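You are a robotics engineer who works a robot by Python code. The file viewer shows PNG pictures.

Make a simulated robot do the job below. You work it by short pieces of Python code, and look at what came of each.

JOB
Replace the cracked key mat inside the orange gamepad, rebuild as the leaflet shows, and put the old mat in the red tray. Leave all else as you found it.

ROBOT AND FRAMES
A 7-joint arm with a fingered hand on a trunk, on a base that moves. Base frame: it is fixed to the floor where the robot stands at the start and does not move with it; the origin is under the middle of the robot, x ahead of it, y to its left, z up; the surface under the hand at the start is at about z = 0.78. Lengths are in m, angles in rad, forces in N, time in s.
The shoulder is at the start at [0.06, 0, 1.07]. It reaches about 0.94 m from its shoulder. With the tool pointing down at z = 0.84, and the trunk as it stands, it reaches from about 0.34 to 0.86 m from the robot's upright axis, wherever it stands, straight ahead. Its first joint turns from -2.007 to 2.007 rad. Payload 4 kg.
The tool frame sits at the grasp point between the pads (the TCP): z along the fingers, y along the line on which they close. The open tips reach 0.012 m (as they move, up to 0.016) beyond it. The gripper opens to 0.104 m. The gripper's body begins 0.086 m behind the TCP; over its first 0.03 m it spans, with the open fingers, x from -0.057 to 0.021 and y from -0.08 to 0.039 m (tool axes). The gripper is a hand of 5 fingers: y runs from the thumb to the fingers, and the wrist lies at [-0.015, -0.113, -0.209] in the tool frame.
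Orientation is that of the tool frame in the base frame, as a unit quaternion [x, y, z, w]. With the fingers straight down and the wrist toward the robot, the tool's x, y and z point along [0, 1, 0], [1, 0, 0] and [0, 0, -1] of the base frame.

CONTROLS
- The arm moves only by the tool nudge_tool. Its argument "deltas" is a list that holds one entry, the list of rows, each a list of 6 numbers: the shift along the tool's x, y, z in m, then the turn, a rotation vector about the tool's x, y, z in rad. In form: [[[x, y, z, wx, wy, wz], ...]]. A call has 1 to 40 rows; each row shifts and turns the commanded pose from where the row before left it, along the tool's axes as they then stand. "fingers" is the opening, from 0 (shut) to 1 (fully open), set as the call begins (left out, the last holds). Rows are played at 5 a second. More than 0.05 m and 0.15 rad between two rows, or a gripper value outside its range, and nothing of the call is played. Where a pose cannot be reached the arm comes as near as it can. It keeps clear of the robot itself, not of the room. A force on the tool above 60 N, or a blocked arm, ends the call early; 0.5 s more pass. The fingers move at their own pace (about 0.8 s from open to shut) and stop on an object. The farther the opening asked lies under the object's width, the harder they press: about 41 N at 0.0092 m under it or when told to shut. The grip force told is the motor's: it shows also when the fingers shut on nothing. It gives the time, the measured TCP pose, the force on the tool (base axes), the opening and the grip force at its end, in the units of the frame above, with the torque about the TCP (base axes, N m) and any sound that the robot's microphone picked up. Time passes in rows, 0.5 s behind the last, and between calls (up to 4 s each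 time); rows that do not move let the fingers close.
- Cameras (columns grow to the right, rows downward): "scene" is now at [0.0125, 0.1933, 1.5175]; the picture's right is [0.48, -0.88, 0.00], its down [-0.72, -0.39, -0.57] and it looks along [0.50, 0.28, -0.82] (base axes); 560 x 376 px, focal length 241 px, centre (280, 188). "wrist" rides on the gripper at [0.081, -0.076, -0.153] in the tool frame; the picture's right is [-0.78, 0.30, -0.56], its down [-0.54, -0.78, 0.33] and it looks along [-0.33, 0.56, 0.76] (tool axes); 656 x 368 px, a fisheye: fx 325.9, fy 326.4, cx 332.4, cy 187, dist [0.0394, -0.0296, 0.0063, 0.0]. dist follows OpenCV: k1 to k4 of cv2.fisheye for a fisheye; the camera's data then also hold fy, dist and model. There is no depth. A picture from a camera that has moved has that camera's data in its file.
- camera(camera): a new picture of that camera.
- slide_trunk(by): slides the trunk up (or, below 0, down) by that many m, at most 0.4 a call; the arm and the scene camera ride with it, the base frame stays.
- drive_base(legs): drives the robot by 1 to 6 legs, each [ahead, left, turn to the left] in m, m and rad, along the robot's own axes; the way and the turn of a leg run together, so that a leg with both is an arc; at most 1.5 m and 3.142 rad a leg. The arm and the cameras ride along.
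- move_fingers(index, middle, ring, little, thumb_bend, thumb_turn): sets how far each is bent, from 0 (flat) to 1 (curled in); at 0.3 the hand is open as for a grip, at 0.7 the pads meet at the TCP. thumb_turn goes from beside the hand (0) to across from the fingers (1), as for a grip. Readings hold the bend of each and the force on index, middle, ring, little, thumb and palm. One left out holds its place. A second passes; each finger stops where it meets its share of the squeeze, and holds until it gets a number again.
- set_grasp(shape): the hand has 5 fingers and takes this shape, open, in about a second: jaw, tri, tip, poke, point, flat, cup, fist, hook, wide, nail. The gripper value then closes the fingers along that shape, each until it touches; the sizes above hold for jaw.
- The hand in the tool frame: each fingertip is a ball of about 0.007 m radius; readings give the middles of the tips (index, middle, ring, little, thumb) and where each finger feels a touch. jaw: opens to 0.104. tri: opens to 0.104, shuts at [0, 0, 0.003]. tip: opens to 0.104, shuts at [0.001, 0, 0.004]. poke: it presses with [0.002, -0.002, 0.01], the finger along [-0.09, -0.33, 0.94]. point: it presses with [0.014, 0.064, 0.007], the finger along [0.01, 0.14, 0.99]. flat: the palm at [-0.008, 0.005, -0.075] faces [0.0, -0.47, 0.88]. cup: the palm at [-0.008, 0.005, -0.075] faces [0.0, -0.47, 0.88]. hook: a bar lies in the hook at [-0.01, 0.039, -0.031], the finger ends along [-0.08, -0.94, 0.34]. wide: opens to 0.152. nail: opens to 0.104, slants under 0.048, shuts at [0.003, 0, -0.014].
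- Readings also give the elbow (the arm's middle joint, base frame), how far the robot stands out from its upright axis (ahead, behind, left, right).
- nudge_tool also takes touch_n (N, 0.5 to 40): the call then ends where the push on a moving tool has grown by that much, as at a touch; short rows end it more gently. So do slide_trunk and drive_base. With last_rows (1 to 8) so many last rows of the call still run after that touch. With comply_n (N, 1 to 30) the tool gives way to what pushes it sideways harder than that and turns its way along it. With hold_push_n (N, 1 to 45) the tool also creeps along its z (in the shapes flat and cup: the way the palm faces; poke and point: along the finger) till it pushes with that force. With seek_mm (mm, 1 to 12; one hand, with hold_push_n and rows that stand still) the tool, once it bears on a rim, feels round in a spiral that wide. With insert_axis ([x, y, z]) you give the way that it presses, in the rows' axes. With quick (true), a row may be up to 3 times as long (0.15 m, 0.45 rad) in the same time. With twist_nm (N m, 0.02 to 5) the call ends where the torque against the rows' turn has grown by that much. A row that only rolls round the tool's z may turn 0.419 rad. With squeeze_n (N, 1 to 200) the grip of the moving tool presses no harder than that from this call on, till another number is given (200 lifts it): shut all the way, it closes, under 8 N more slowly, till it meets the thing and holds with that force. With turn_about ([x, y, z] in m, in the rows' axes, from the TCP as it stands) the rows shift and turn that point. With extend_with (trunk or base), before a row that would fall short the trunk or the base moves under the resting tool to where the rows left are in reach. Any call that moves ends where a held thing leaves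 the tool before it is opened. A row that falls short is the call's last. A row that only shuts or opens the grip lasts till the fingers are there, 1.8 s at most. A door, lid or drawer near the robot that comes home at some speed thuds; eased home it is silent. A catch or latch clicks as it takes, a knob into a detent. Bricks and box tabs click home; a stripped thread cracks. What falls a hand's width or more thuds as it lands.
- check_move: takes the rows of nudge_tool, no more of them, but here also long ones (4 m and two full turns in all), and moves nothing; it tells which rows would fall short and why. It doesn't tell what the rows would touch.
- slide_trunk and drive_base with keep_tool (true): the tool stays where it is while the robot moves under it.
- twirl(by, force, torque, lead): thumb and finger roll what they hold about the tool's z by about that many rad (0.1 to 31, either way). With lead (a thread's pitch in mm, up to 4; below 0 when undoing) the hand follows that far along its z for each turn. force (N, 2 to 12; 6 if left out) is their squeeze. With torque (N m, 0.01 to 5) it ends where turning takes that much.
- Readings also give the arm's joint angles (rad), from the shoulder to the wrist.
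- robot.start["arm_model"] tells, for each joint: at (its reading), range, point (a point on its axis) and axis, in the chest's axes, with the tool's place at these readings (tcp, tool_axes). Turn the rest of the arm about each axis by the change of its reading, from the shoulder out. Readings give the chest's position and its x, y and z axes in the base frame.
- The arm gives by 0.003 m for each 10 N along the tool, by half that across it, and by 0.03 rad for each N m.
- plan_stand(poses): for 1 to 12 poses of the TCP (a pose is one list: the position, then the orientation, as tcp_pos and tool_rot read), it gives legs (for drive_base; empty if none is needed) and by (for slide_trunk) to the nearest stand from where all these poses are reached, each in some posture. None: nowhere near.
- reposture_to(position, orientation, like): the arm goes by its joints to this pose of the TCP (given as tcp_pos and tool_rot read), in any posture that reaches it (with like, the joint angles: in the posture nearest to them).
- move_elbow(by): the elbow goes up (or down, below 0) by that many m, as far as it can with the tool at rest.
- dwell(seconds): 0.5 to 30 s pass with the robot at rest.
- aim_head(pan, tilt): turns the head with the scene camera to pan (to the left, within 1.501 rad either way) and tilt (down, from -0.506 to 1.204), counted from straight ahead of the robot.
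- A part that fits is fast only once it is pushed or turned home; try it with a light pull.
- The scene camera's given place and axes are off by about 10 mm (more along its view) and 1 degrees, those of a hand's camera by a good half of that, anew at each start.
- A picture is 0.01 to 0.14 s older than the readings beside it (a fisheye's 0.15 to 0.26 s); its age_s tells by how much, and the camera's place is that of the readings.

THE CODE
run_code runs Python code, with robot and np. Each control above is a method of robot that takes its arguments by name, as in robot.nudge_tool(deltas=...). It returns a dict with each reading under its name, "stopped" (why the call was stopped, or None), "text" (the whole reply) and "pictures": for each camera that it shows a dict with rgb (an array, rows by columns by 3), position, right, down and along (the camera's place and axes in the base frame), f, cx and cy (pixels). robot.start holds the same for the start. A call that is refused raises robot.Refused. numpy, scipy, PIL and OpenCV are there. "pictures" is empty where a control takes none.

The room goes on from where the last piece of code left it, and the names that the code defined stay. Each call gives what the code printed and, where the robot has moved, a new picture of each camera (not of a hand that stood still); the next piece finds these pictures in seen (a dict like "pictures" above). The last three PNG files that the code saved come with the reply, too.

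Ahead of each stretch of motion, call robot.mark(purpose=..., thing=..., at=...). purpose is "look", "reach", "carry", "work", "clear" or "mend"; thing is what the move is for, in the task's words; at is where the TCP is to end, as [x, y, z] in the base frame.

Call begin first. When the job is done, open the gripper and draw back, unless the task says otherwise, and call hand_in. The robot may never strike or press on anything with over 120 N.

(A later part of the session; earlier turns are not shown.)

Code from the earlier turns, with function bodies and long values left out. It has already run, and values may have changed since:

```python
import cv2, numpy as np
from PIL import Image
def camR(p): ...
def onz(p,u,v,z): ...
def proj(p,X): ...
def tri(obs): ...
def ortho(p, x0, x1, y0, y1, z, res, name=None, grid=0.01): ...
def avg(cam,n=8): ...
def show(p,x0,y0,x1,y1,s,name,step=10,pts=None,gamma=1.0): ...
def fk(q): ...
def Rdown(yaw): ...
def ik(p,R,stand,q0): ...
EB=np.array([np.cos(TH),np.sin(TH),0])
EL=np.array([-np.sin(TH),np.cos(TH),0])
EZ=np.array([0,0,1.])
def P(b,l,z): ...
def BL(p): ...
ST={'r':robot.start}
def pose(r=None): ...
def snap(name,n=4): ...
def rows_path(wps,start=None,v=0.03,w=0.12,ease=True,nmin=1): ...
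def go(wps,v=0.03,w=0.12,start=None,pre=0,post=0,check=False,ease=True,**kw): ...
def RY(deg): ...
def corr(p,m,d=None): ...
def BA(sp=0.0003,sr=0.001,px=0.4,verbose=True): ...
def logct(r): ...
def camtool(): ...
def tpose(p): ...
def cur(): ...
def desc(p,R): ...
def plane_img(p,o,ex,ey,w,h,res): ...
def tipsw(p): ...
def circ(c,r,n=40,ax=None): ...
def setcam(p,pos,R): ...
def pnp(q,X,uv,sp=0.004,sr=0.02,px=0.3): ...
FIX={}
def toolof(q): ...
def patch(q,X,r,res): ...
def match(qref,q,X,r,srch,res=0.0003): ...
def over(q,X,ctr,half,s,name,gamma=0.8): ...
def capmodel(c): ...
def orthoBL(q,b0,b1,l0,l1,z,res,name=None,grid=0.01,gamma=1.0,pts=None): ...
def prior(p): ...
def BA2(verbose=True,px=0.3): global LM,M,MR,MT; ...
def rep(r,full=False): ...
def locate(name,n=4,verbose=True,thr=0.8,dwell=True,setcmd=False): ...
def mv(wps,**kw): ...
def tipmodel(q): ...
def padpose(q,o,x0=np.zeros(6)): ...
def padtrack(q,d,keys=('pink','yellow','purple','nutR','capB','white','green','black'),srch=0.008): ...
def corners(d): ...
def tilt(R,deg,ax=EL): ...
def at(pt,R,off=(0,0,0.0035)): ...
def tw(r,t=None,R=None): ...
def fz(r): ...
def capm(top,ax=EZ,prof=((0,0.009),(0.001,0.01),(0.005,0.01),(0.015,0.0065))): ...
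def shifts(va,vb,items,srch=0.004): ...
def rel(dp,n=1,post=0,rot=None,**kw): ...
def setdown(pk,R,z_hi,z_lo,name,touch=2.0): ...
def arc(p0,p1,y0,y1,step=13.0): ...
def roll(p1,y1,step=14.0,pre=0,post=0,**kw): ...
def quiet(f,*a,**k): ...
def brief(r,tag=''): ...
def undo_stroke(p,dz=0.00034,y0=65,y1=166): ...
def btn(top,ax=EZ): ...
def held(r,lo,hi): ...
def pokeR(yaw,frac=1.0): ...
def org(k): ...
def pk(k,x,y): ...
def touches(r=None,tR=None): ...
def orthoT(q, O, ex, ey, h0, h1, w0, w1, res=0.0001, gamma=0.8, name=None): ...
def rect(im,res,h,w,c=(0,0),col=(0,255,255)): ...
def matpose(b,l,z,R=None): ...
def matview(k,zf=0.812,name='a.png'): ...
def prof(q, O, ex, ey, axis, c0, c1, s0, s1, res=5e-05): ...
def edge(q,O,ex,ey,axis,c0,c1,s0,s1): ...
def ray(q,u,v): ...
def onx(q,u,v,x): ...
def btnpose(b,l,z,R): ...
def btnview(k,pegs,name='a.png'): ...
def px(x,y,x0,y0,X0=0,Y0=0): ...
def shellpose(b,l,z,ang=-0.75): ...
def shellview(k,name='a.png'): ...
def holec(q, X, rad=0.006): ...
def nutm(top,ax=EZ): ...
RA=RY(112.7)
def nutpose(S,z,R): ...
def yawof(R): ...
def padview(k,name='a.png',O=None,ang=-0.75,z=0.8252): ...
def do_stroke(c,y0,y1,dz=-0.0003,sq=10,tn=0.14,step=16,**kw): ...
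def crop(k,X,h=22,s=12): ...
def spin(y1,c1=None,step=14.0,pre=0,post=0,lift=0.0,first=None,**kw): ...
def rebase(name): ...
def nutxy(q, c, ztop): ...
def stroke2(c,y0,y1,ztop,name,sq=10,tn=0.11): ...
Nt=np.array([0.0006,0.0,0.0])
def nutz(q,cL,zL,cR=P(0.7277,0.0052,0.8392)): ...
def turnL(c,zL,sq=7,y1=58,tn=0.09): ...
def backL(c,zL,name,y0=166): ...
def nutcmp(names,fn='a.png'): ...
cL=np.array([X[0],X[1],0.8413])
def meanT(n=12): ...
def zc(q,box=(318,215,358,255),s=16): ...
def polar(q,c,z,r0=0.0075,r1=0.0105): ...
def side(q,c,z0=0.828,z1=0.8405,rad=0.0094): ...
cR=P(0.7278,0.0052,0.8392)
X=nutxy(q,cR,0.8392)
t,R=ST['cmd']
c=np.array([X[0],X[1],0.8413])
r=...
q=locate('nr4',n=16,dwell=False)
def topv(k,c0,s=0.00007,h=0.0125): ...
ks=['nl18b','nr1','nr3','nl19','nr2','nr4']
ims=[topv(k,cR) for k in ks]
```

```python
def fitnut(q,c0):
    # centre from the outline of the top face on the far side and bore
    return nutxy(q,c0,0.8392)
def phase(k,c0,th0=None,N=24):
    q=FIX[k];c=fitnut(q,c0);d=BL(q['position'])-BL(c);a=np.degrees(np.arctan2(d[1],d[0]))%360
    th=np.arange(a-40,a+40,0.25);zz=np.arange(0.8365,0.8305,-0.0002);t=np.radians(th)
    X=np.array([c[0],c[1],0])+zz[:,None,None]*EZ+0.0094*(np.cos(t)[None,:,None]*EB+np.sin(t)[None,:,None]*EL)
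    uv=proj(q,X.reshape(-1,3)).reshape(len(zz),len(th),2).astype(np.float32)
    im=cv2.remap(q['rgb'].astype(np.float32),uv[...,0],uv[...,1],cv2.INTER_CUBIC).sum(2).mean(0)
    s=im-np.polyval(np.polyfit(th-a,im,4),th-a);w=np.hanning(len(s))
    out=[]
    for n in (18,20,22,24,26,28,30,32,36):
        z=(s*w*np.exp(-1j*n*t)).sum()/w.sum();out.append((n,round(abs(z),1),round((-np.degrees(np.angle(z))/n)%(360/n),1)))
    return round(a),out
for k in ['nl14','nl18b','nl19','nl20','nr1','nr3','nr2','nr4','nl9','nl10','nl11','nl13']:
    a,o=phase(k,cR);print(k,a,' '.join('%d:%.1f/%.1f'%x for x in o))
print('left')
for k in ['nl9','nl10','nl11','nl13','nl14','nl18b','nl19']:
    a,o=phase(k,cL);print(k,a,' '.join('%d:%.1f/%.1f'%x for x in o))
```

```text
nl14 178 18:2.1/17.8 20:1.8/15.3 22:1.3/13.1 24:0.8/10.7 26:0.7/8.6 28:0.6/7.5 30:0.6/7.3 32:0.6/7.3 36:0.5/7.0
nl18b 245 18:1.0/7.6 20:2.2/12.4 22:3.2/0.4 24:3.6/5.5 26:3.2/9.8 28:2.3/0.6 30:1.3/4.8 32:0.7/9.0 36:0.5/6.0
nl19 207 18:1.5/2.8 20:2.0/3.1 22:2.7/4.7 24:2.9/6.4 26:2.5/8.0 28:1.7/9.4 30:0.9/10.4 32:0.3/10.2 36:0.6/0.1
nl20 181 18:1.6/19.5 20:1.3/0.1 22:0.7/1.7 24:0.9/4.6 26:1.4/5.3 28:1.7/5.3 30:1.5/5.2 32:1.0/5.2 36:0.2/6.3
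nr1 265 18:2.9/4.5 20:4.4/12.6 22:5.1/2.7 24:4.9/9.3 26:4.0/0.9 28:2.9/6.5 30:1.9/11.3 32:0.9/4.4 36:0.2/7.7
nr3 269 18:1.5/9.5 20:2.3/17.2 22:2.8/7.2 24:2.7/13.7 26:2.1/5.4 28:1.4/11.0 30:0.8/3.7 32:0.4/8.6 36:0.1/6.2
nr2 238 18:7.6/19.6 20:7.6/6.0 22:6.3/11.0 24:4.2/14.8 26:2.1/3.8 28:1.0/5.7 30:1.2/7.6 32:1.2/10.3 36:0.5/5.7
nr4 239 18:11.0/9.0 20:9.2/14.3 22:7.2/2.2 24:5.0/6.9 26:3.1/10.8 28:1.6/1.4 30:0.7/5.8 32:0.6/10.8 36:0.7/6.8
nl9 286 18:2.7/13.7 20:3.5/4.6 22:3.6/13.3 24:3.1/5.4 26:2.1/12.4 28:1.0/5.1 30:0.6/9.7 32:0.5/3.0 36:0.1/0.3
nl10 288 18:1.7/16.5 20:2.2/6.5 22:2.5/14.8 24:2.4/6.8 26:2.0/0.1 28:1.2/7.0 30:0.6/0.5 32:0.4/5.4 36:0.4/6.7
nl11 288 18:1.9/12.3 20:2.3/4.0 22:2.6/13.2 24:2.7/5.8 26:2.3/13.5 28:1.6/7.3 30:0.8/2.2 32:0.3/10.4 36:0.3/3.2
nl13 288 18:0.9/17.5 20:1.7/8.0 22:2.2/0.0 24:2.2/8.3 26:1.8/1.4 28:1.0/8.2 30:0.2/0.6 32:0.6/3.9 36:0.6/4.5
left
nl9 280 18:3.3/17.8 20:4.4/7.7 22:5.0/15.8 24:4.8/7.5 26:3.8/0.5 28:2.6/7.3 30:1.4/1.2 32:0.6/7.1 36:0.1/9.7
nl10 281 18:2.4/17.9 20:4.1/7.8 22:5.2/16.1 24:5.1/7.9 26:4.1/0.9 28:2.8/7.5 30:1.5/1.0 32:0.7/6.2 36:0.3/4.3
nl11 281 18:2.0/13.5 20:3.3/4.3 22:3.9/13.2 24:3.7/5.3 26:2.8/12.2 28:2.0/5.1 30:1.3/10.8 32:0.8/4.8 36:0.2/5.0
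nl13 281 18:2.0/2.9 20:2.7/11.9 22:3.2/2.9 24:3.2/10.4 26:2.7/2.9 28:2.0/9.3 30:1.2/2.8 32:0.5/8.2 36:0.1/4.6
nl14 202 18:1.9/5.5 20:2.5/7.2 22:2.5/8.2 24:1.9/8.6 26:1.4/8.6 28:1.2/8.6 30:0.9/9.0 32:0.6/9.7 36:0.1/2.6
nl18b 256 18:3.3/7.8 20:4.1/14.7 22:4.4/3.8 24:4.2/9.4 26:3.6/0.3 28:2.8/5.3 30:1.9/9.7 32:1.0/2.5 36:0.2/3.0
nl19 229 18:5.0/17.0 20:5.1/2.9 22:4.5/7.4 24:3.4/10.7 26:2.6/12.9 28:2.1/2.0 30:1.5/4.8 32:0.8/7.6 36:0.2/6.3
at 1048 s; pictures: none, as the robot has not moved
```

```python
def zc2(k,c0,h=24,s=11):
    q=FIX[k];c=nutxy(q,c0,0.8392);u,v=proj(q,c-0.003*EZ)
    M=np.array([[s,0,s*h-s*u],[0,s,s*h-s*v]],np.float32)
    im=cv2.warpAffine(q['rgb'].astype(np.float32),M,(2*h*s,2*h*s),flags=cv2.INTER_LANCZOS4)
    g=im+1.5*(im-cv2.GaussianBlur(im,(0,0),s*1.5));g=np.clip(g*1.3,0,255).astype(np.uint8).copy()
    cv2.putText(g,k,(5,25),0,0.8,(255,255,255),2);return g
Image.fromarray(np.vstack([np.hstack([zc2('nr1',cR),zc2('nr3',cR)]),np.hstack([zc2('nr2',cR),zc2('nr4',cR)])])).save('a.png')
for j in robot.start['arm_model'] if isinstance(robot.start['arm_model'],list) else [robot.start['arm_model']]: print(j)
```

```text
{'at': [-0.29217, 0.2447, 0.10158, 2.10504, -0.96028, 0.3084, 1.24058], 'range': [[-1.95477, 1.95477], [-0.31416, 2.70526], [-2.56563, 2.56563], [0.03491, 2.6529], [-2.86234, 2.86234], [-2.00713, 2.00713], [-3.00197, 3.00197]], 'point': [[0.059, -0.001, -0.0998], [0.0589, -0.0011, 0.0002], [0.0832, 0.0061, 0.1021], [0.1398, 0.023, 0.3398], [0.2129, 0.0553, 0.2614], [0.3684, 0.1238, 0.0947], [0.4106, 0.1239, 0.0388]], 'axis': [[0.001, 0.001, -1.0], [-0.288, 0.9576, 0.0007], [0.231, 0.0688, 0.9705], [-0.3807, 0.9243, 0.0251], [0.653, 0.288, -0.7005], [-0.7547, 0.3248, -0.57], [0.603, 0.0011, -0.7978]], 'slides': [False, False, False, False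, False, False, False], 'tcp': [0.4821, 0.1391, -0.1144], 'tool_axes': [[-0.0002, 1.0, 0.0012], [1.0, 0.0002, 0.0015], [0.0015, 0.0012, -1.0]]}
at 1048 s; pictures: a.png
```

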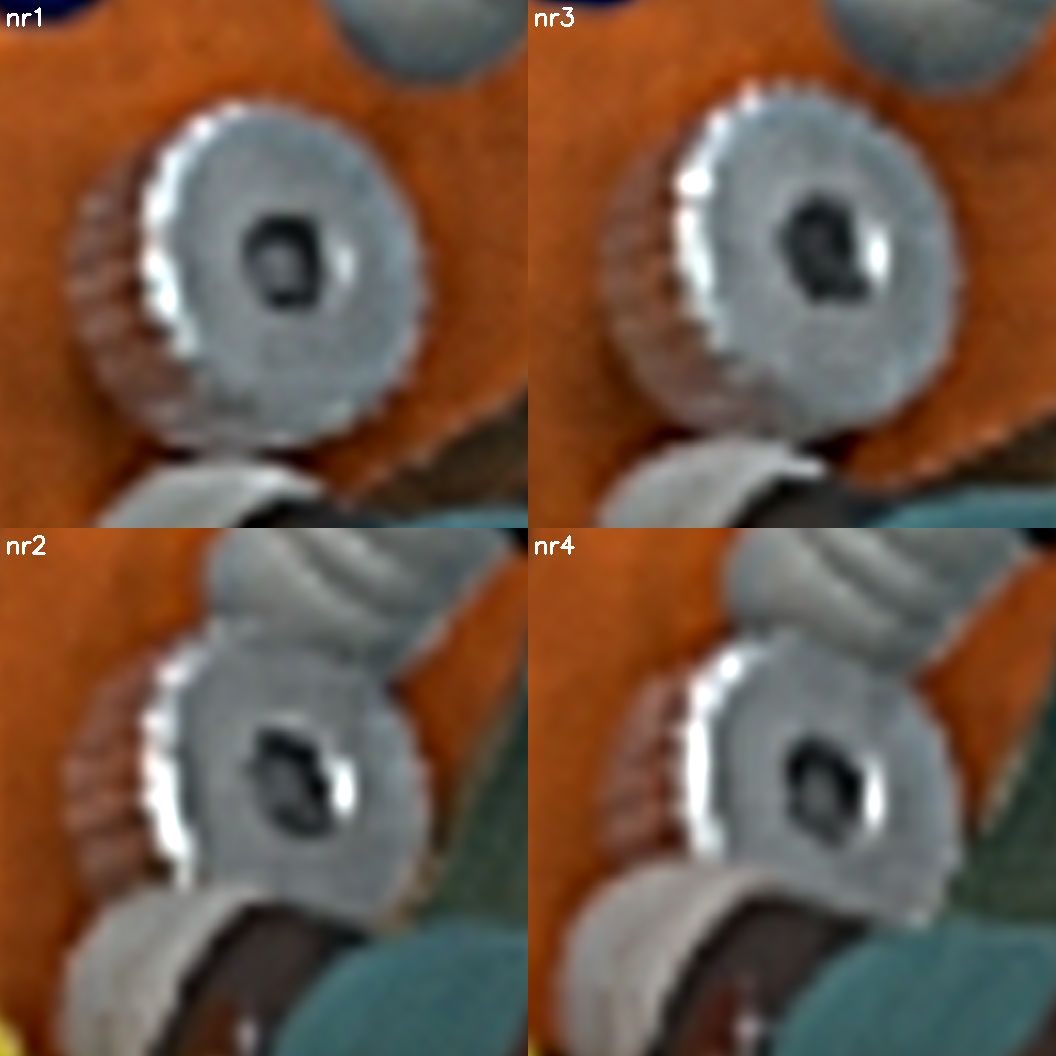

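```python
X=nutxy(FIX['nr4'],cR,0.8392);print(BL(X))
ST['cmd']=(ST['fix'][0],RY(124.5));t,R=ST['cmd'];c=np.array([X[0],X[1],0.8417])
r,_=quiet(rel,c-R@Nt-t,n=1,post=2,fingers=0.245)
q=rebase('nr5');X=nutxy(q,cR,0.8392);print('nut',BL(X),'hand',BL(ST['fix'][0]+ST['fix'][1]@Nt))
t,R=ST['cmd'];c=np.array([X[0],X[1],0.8415])
r=rel(c-R@Nt-t,n=1,post=3,fingers=0.0,squeeze_n=10)
if r['grip_force']>8:
    r=spin(100,None,step=5,post=1,twist_nm=0.09);brief(r,'snug');print(yawof(pose(r)[1]))
    T,F=meanT(5);print(ST['r']['grip_force'],ST['r']['fingertips'][0],ST['r']['fingertips'][4])
```

```text
[0.728  0.0056 0.8392]
nut [0.7281 0.0052 0.8392] hand [0.7286 0.0055 0.8411]
t 1051.7 bl [0.7297 0.0061 0.8424] yaw 124.4 zax [-0.0038  0.0024] F [ 1.5 -0.3 -0.4] T [ 0.01 -0.01 -0.04] gap 0.0132 grip 9.4 ff [8.7, 8.9] tips [0.0009, 0.0123, 0.0033] [-0.0005, -0.016, 0.0024] stop None
    mean force: [0.79, 0.38, 0.04]
    touch: [[0.0012, 0.008, 0.004], -, -, -, [0.0004, -0.0111, 0.0032]]
t 1053.6 bl [0.7297 0.0056 0.8424] yaw 99.9 zax [-0.0032  0.0031] F [ 1.2  0.4 -0.8] T [0.   0.   0.04] gap 0.013 grip 10.5 ff [9.2, 9.1] tips [0.0009, 0.0123, 0.0033] [-0.0025, -0.0157, 0.0039] stop None
    touch: [[0.0004, 0.0082, 0.004], -, -, -, [0.001, -0.0104, 0.0023]]
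snug t 1053.6 [0.7297 0.0056 0.8424] F [ 1.2  0.4 -0.8] Tz 0.04 gap 0.013 ff 9.2 9.1 y 0.0123 -0.0157 []
99.86971644921827
T [-0.004 -0.002  0.054] sd [0.016 0.023 0.022] F [ 1.44  1.02 -0.02] Tz seq [0.04 0.02 0.06 0.08 0.07]
10.0 [0.0009, 0.0123, 0.0033] [0.0005, -0.0156, 0.0029]
at 1056 s; pictures: scene, wrist
```

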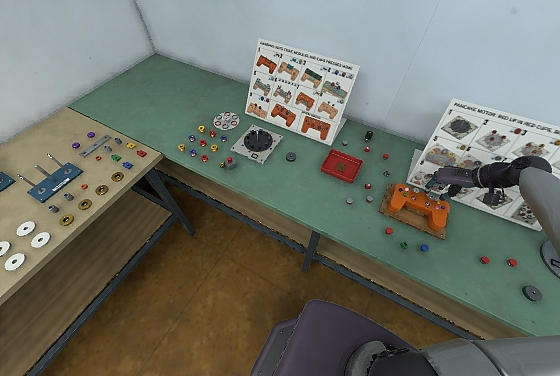

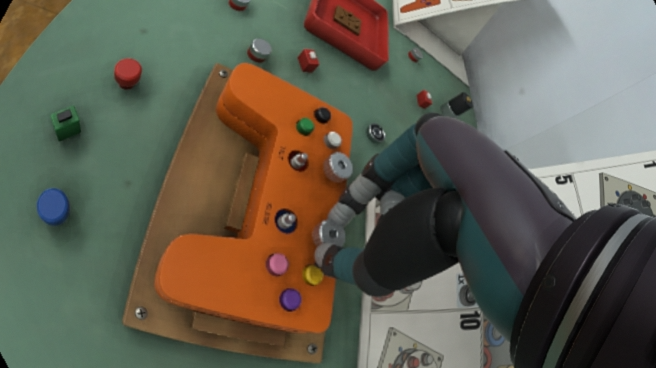

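```python
q=locate('nr6',n=12,dwell=False)
def capv(k,c,s=0.0001,h=0.018):
    q=FIX[k];im=orthoT(q,c,EB,EL,-h,h,-h,h,res=s,gamma=0.8)
    for th in np.linspace(0,2*np.pi,36,endpoint=False): cv2.circle(im,(int(round((h-0.01025*np.sin(th))/s)),int(round((h-0.01025*np.cos(th))/s))),1,(0,255,255),-1)
    cv2.putText(im,k,(5,im.shape[0]-8),0,0.7,(255,255,255),2);return im
ks=['nl14','nl19','nr1','nr6']
cr=P(0.5685,0.087,0.795);cb=P(0.5656,-0.0226,0.795)
Image.fromarray(np.vstack([np.hstack([capv(k,cr) for k in ks]),np.hstack([capv(k,cb) for k in ks])])).save('a.png')
```

```text
nr6 FIX bl [0.7283 0.0056 0.8416] yaw 99.83 zax(bl) [-0.0064  0.0027 -1.    ] d [-0.001  -0.0001  0.0002] vs cmd [-0.0004  0.0005  0.0001] 
    s1:0.3 spot1:0.1 spot2:0.0 m1:0.6 redw:0.1 gchip:0.1 bear:0.4
at 1056 s; pictures: a.png
```

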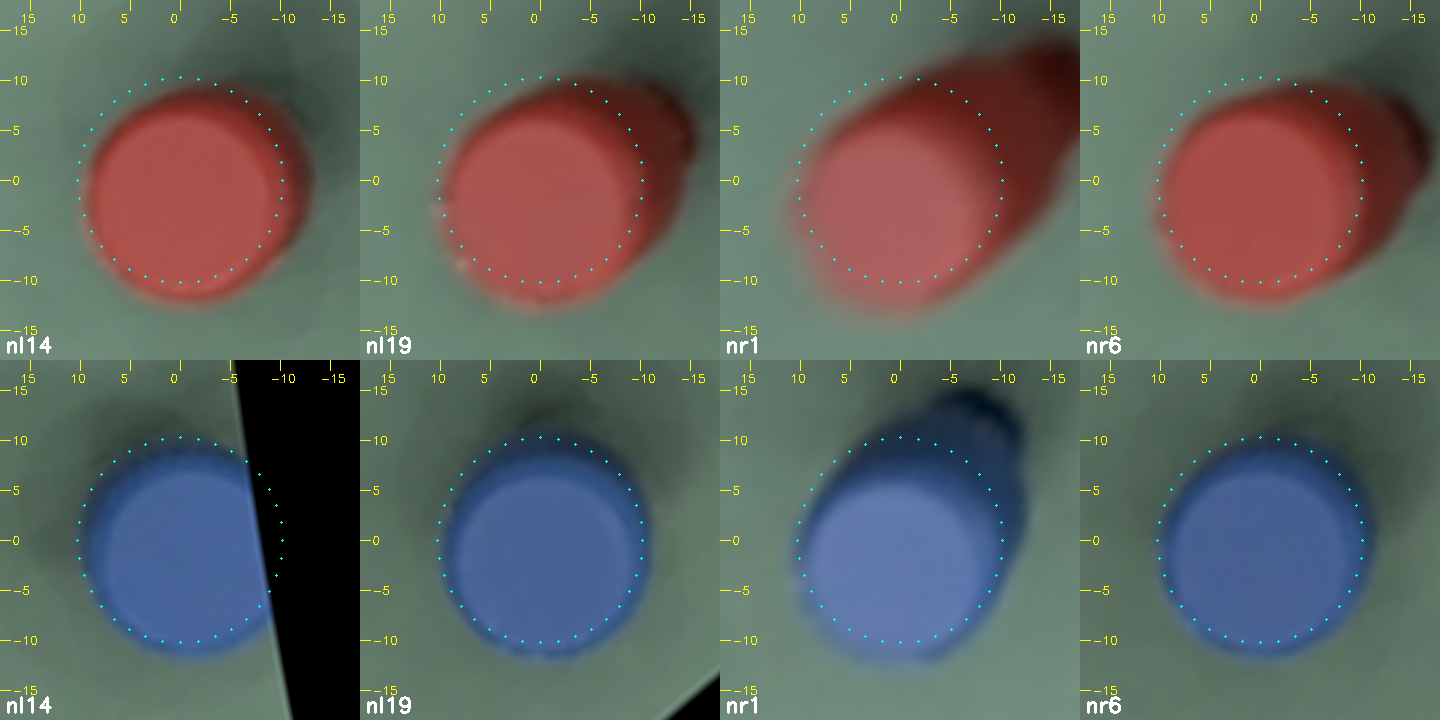

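```python
ST['cmd']=(ST['fix'][0],RY(99.9));t=ST['cmd'][0]
cr=P(0.5668,0.0866,0.7963);cb=P(0.5642,-0.0228,0.7963)
robot.mark(purpose="reach",thing="red cap",at=[float(cr[0]),float(cr[1]),0.795])
r=mv([(t+0.018*EZ,RY(100)),(P(0.70,0.022,0.868),RY(103)),(P(0.60,0.074,0.856),RY(111)),(P(0.569,0.0866,0.832),RA),(P(0.5672,0.0868,0.812),RA)],v=0.022,w=0.1,pre=2,post=1,fingers=0.29)
q=rebase('c1');print(BL(ST['fix'][0]));tw(ST['r'],*ST['fix'])
Image.fromarray(np.hstack([capv('c1',cr,s=0.00006),capv('c1',cb,s=0.00006)])).save('a.png')
```

```text
t 1060.3 bl [0.5669 0.0873 0.8108] yaw 112.6 zax [-0.0016  0.0024] F [-0.1  0.4 -0.3] T [-0.04  0.01 -0.04] gap 0.0289 grip 0.1 ff [0.0, 0.0] tips [-0.0001, 0.0222, 0.0049] [-0.0001, -0.0221, 0.0032] stop None
[0.5671 0.0873 0.8118]
bend [0.57, 0.93, 0.95, 0.96, 0.59, 1.0] ff [0.0, 0.0, 0.0, 0.0, 0.0, 0.0] F [0.1, -0.2, 0.4]
[[0.5673 0.1095 0.807 ]
 [0.5749 0.0833 0.8583]
 [0.592  0.0799 0.8667]
 [0.6033 0.0789 0.8738]
 [0.5671 0.0652 0.8086]]
at 1061 s; pictures: scene, wrist, a.png
```

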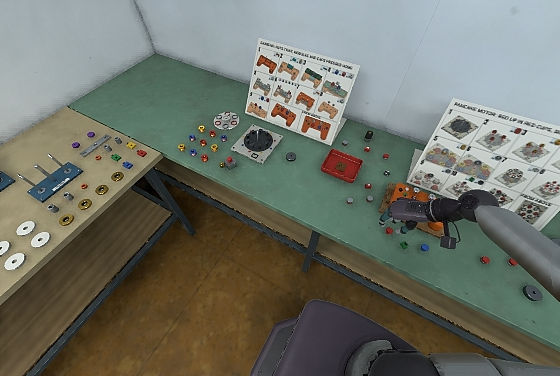

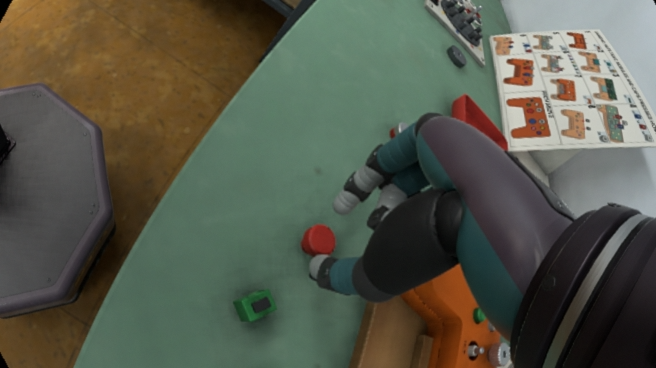

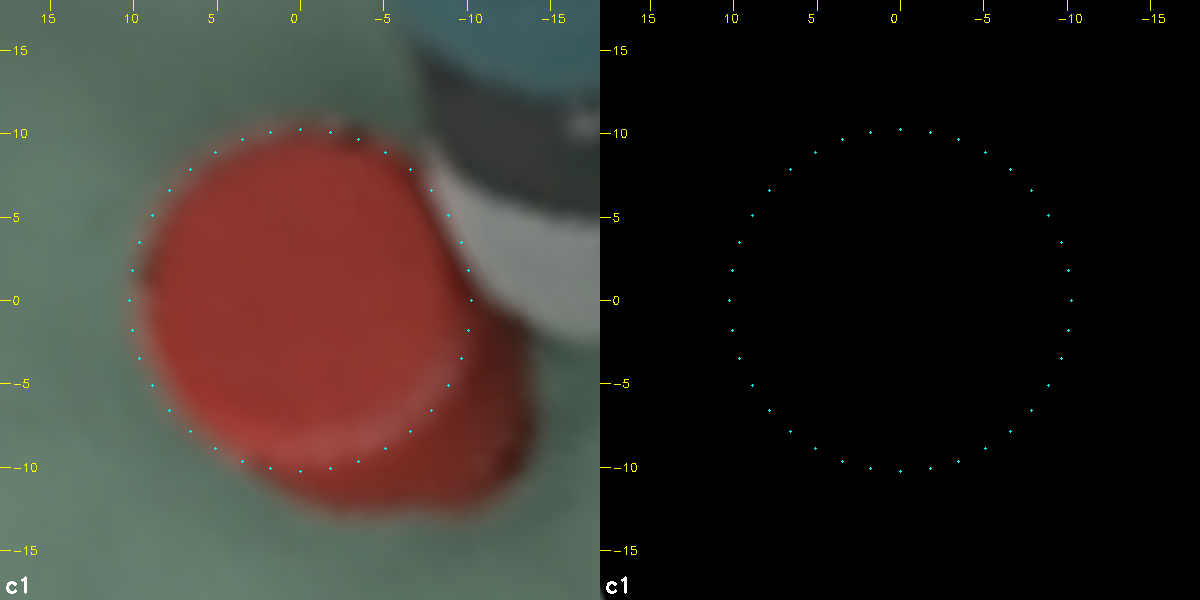

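```python
cr=P(0.5672,0.0865,0.7966)
prof=((0,0.0088),(0.0012,0.0102),(0.0055,0.0102),(0.0166,0.0062))
ims=[over(FIX[k],capm(cr,EZ,prof),cr-0.007*EZ,26,9,None) for k in ['c1','nr1','nl9']]
Image.fromarray(np.hstack(ims)).save('a.png')
ims=[over(FIX[k],None,cr-0.007*EZ,26,9,None) for k in ['c1','nr1','nl9']]
Image.fromarray(np.hstack(ims)).save('b.png')
for k in ['r1','r2','r3','r4','r5','r6','r7','r8','r9','r10','r11','r12','r13','b1','b2','b3','b4','b5','b6']:
    t,R=toolof(FIX[k]);print(k,BL(t),round(yawof(R),1))
```

```text
r1 [0.7011 0.0523 0.8461] 112.5
r2 [0.7006 0.0522 0.8443] 112.5
r3 [0.7006 0.0515 0.8724] 112.9
r4 [0.7012 0.0529 0.8724] 123.6
r5 [0.7012 0.0527 0.8724] 123.5
r6 [0.692  0.045  0.8724] 119.3
r7 [0.6986 0.0488 0.8597] 118.8
r8 [0.7002 0.0521 0.8466] 118.3
r9 [0.7024 0.0524 0.8443] 112.7
r10 [0.7032 0.0546 0.8468] 113.0
r11 [0.7025 0.0525 0.8508] 112.8
r12 [0.5824 0.0841 0.8029] 112.8
r13 [0.567  0.0865 0.7947] 112.8
b1 [0.7007 0.0094 0.8607] 90.7
b2 [0.7059 0.0091 0.8524] 90.9
b3 [0.7027 0.0073 0.8431] 93.7
b4 [0.703  0.006  0.8443] 93.6
b5 [0.7039 0.0043 0.8535] 93.4
b6 [ 0.5629 -0.0336  0.7929] 93.3
at 1061 s; pictures: a.png, b.png
```

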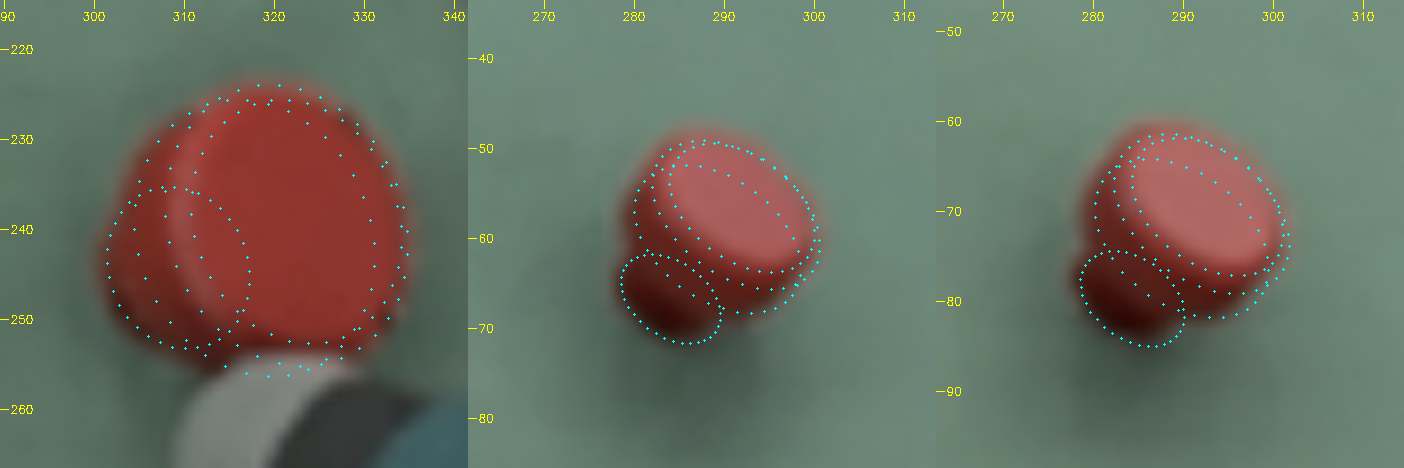

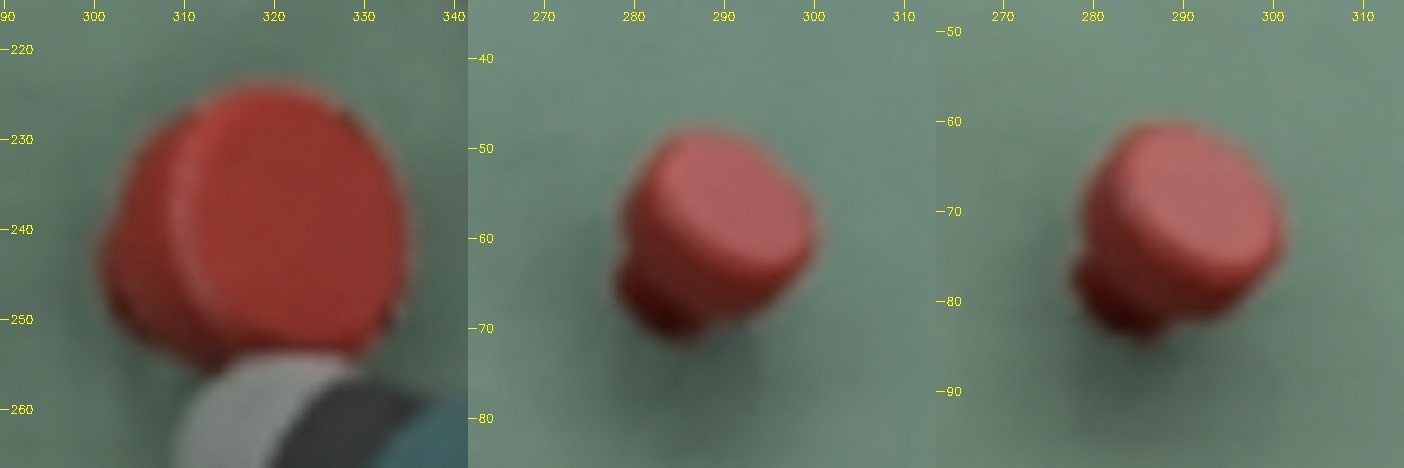

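```python
r=mv([(P(0.5674,0.0872,0.7962),RA)],v=0.006,post=1,touch_n=3)
if not r['stopped']:
    r=rel([0,0,0],n=1,post=3,fingers=0.0,squeeze_n=8)
    q=locate('c2',dwell=True,n=8);t,R=ST['fix'];print('cap in hand',R.T@(cr-t))
    Image.fromarray(np.hstack([capv('c2',cr,s=0.00006),over(q,capm(cr,EZ,prof),cr-0.004*EZ,25,12,None)])).save('a.png')
```

```text
t 1062.2 bl [0.5672 0.0874 0.795 ] yaw 112.6 zax [-0.0016  0.0024] F [-0.5  0.3 -1.1] T [-0.02 -0.    0.03] gap 0.0289 grip 0.0 ff [0.0, 0.0] tips [-0.0001, 0.0222, 0.0049] [-0.0001, -0.0221, 0.0032] stop None
t 1064.2 bl [0.5672 0.0875 0.7949] yaw 112.6 zax [-0.0016  0.0024] F [0.  0.1 0. ] T [0.   0.01 0.02] gap 0.0151 grip 8.2 ff [7.6, 7.9] tips [-0.0002, 0.0141, 0.0042] [0.0002, -0.0151, 0.0024] stop None
    mean force: [-0.11, -0.09, 0.12]
    touch: [[0.0018, 0.0096, 0.004], -, -, -, [0.001, -0.0103, 0.0029]]
c2 FIX bl [0.5678 0.0868 0.797 ] yaw 112.57 zax(bl) [-0.002   0.0028 -1.    ] d [ 0.0001 -0.0003  0.0011] vs cmd [ 0.0004 -0.0004  0.0008] 
    spot1:0.3 gchip:0.2
cap in hand [ 0.0006 -0.0003  0.0004]
at 1065 s; pictures: scene, wrist, a.png
```

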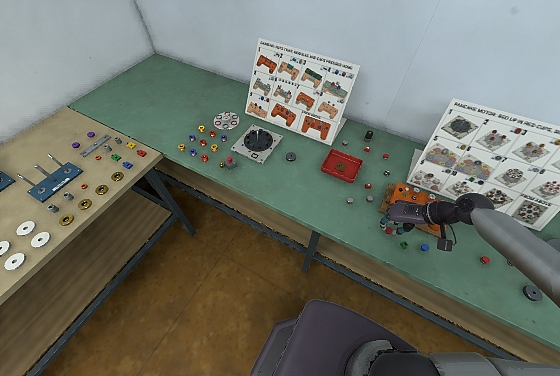

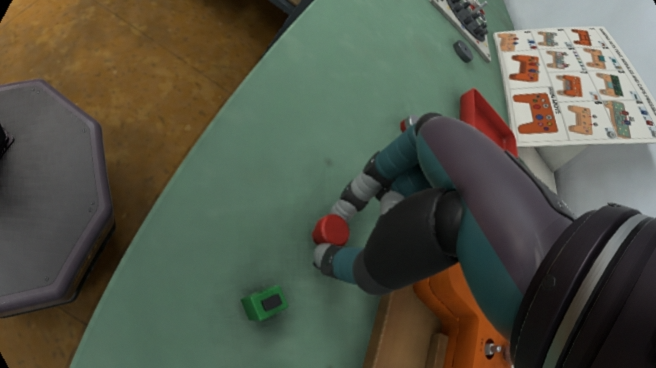

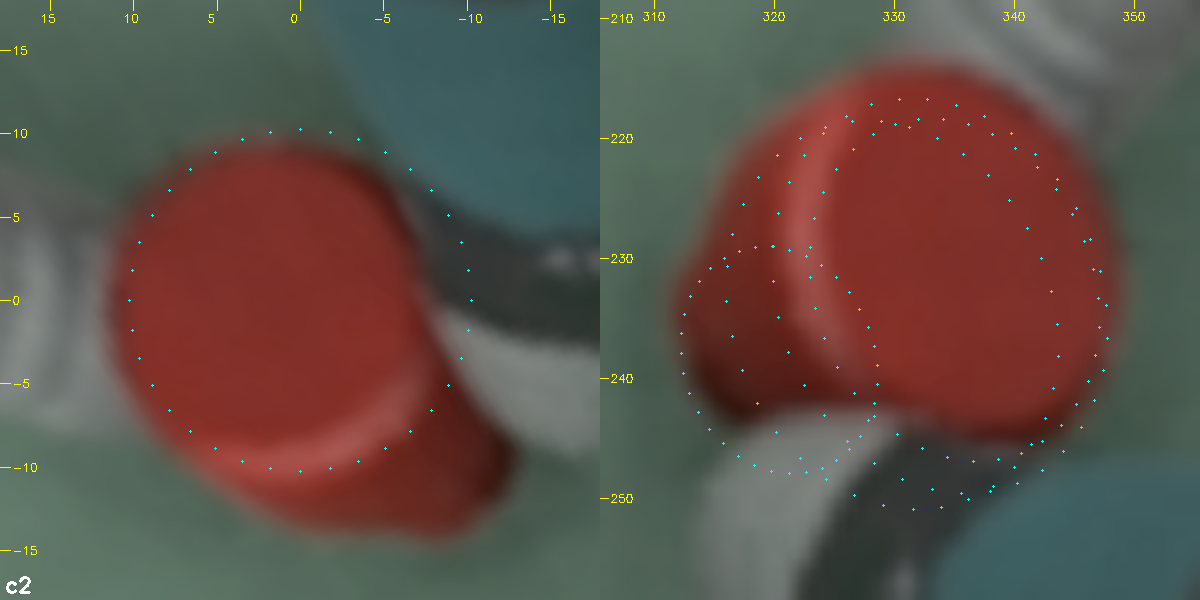

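```python
robot.mark(purpose="carry",thing="red cap",at=[float(x) for x in P(0.7015,0.052,0.8445)])
r=mv([(P(0.5674,0.0872,0.815),RA),(P(0.60,0.080,0.858),RA),(P(0.68,0.057,0.870),RA),(P(0.7018,0.0518,0.866),RA),(P(0.7018,0.0518,0.860),RA)],v=0.02,post=1)
q=locate('c3',n=12,setcmd=False);t,R=ST['fix'];ST['cmd']=(t,RA)
def postv(k,c,s=0.00005,h=0.009):
    q=FIX[k];im=orthoT(q,c,EB,EL,-h,h,-h,h,res=s,gamma=0.8)
    for th in np.linspace(0,2*np.pi,16,endpoint=False): cv2.circle(im,(int(round((h-0.002*np.sin(th))/s)),int(round((h-0.002*np.cos(th))/s))),1,(0,255,255),-1)
    cv2.putText(im,k,(5,im.shape[0]-8),0,0.7,(255,255,255),2);return im
pr=P(0.7018,0.0520,0.8325);pb=P(0.7025,0.0085,0.8325)
ks=['nl14','nr5','nr6','c3']
Image.fromarray(np.vstack([np.hstack([postv(k,pr) for k in ks]),np.hstack([postv(k,pb) for k in ks])])).save('a.png')
over(q,None,t-0.012*EZ,32,14,'b.png');
```

```text
t 1067.5 bl [0.7018 0.0507 0.8596] yaw 112.5 zax [ 0.0016 -0.0024] F [ 0.1 -0.6 -0.4] T [ 0.01 -0.04  0.01] gap 0.015 grip 8.0 ff [7.7, 7.7] tips [-0.0002, 0.0141, 0.0042] [0.0002, -0.0151, 0.0024] stop None
    touch: [[0.0009, 0.0104, 0.0037], -, -, -, [0.001, -0.0108, 0.003]]
c3 FIX bl [0.7018 0.0512 0.8602] yaw 112.58 zax(bl) [ 0.0004 -0.0031 -1.    ] d [ 0.0002 -0.0005  0.0004] vs cmd [-0.     -0.0006  0.0002] 
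    s1:0.2 spot1:0.1 spot2:0.1 m1:0.4 m2:0.1 redw:0.2 gchip:0.1
at 1068 s; pictures: scene, wrist, a.png, b.png
```

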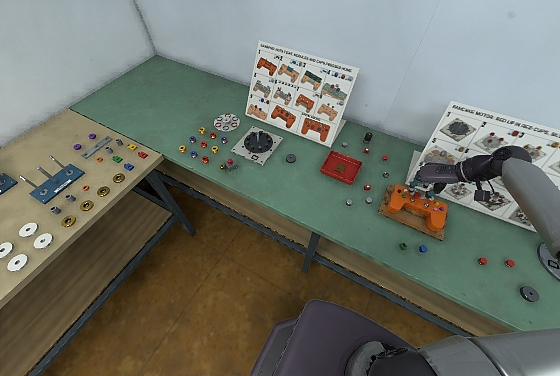

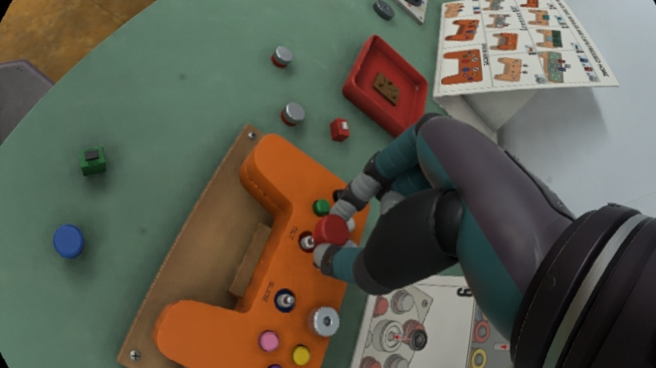

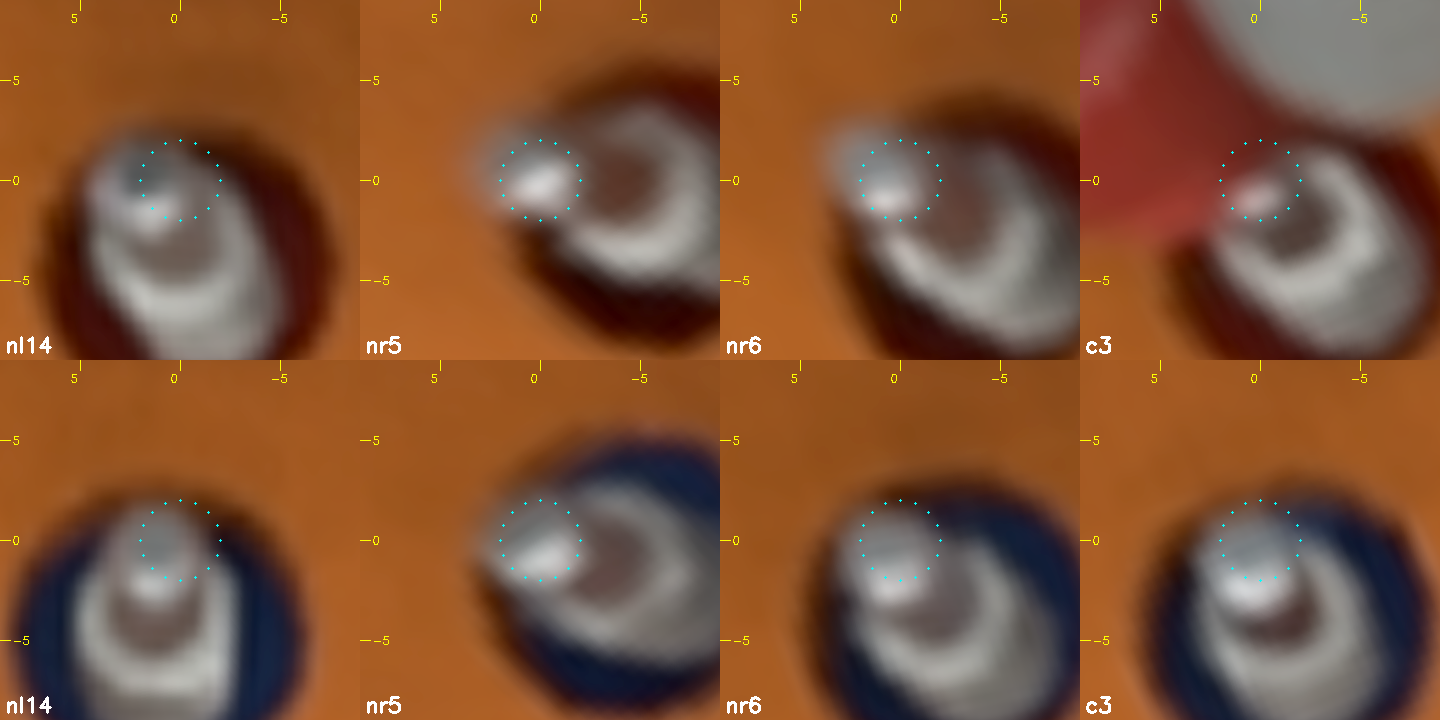

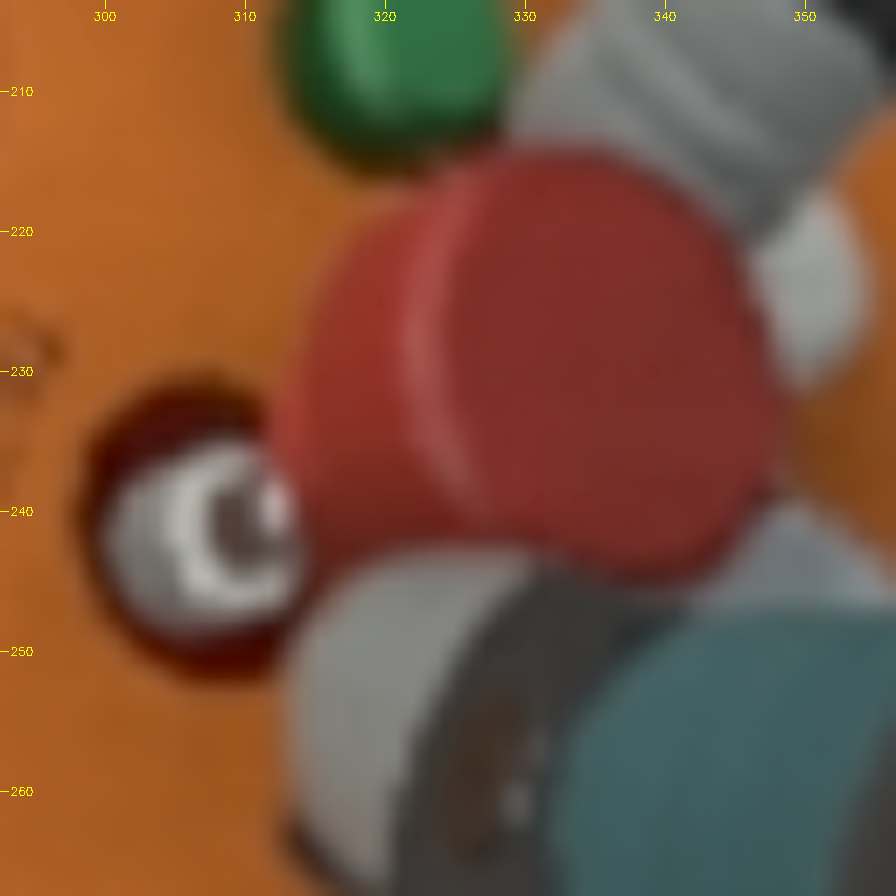

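```python
def capmask(q,col='red'):
    im=q['rgb'].astype(float);R_,G,B=im[...,0],im[...,1],im[...,2]
    return im
prof=((0,0.0088),(0.0013,0.0102),(0.008,0.0102),(0.017,0.0063))
def capin(k,off,tx=0,ty=0):
    t,R=toolof(FIX[k]);ax=R@np.array([tx,ty,-1.0]);ax/=np.linalg.norm(ax);return t+R@np.array(off),ax
ims=[]
for k in ['c2','c3']:
    top,ax=capin(k,(0.0012,-0.0002,-0.0015));ims.append(over(FIX[k],capm(top,ax,prof),top-0.005*EZ,24,14,None))
Image.fromarray(np.hstack(ims)).save('a.png')
c=P(0.5672,0.0865,0.797)
ims=[over(FIX[k],capm(c,EZ,prof),c-0.007*EZ,24,9,None) for k in ['c1','nr1','nl14']]
Image.fromarray(np.hstack(ims)).save('b.png')
```

```text
at 1068 s; pictures: a.png, b.png
```

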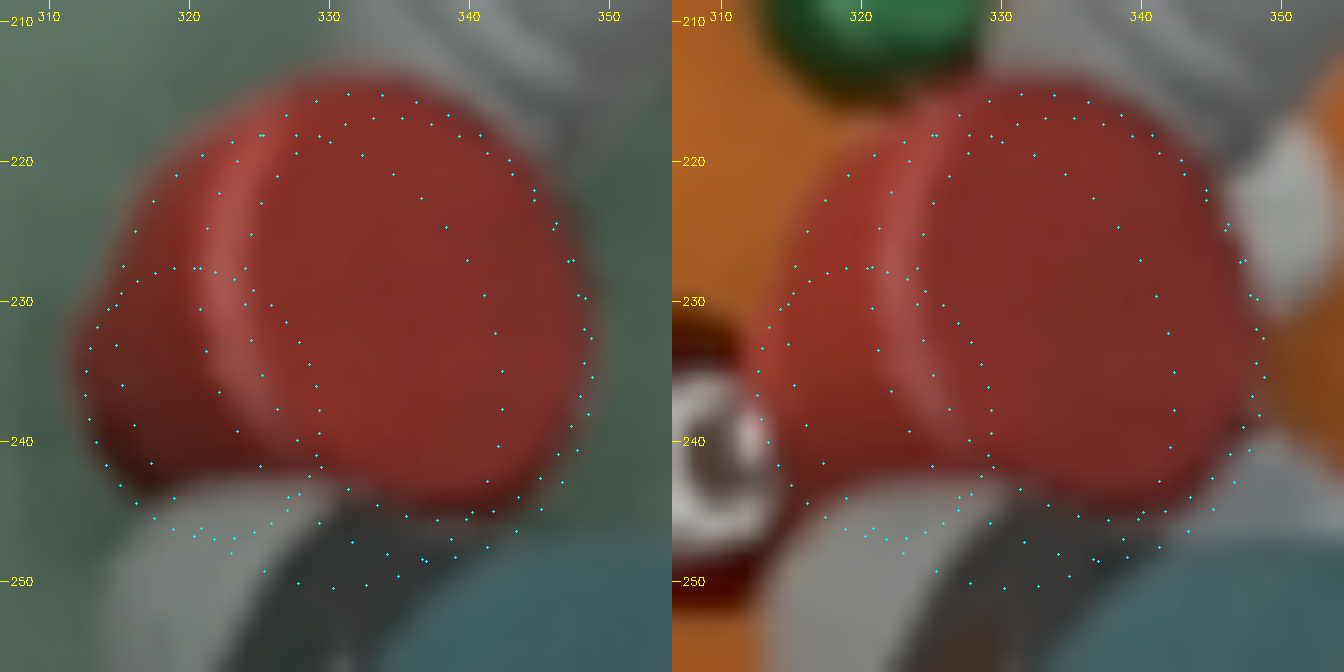

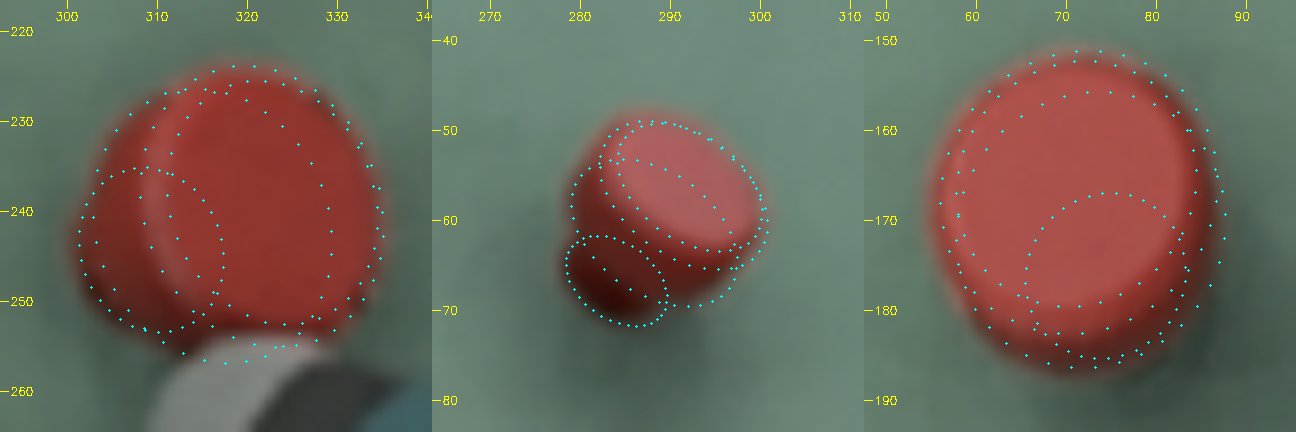

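```python
tgt=P(0.7037,0.0529,0.8505)
r=mv([(tgt,RA)],v=0.004,post=1,touch_n=2)
q=locate('c4',n=8);t,R=ST['fix'];print('err',BL(t-tgt))
a=padview('c3',None,ang=0);b=padview('c4',None,ang=0);Image.fromarray(np.vstack([a,b])).save('a.png')
```

```text
t 1069.4 bl [0.7043 0.0514 0.8509] yaw 112.5 zax [ 0.0012 -0.0043] F [-0.4 -0.1  0.1] T [-0.03 -0.01 -0.04] gap 0.015 grip 7.5 ff [7.6, 7.8] tips [-0.0002, 0.0141, 0.0042] [0.0002, -0.0151, 0.0024] stop None
    touch: [[0.0003, 0.0101, 0.0038], -, -, -, [0.0011, -0.0115, 0.0035]]
c4 FIX bl [0.704  0.0528 0.8503] yaw 112.57 zax(bl) [ 0.0011 -0.0034 -1.    ] d [-0.0003  0.0001 -0.0004] vs cmd [ 0.0003 -0.0001 -0.0002] 
    s1:0.1 spot1:0.1 spot2:0.1 m1:0.2 m2:0.2 redw:0.2 gchip:0.0
err [ 0.0003 -0.0001 -0.0002]
at 1070 s; pictures: scene, wrist, a.png
```

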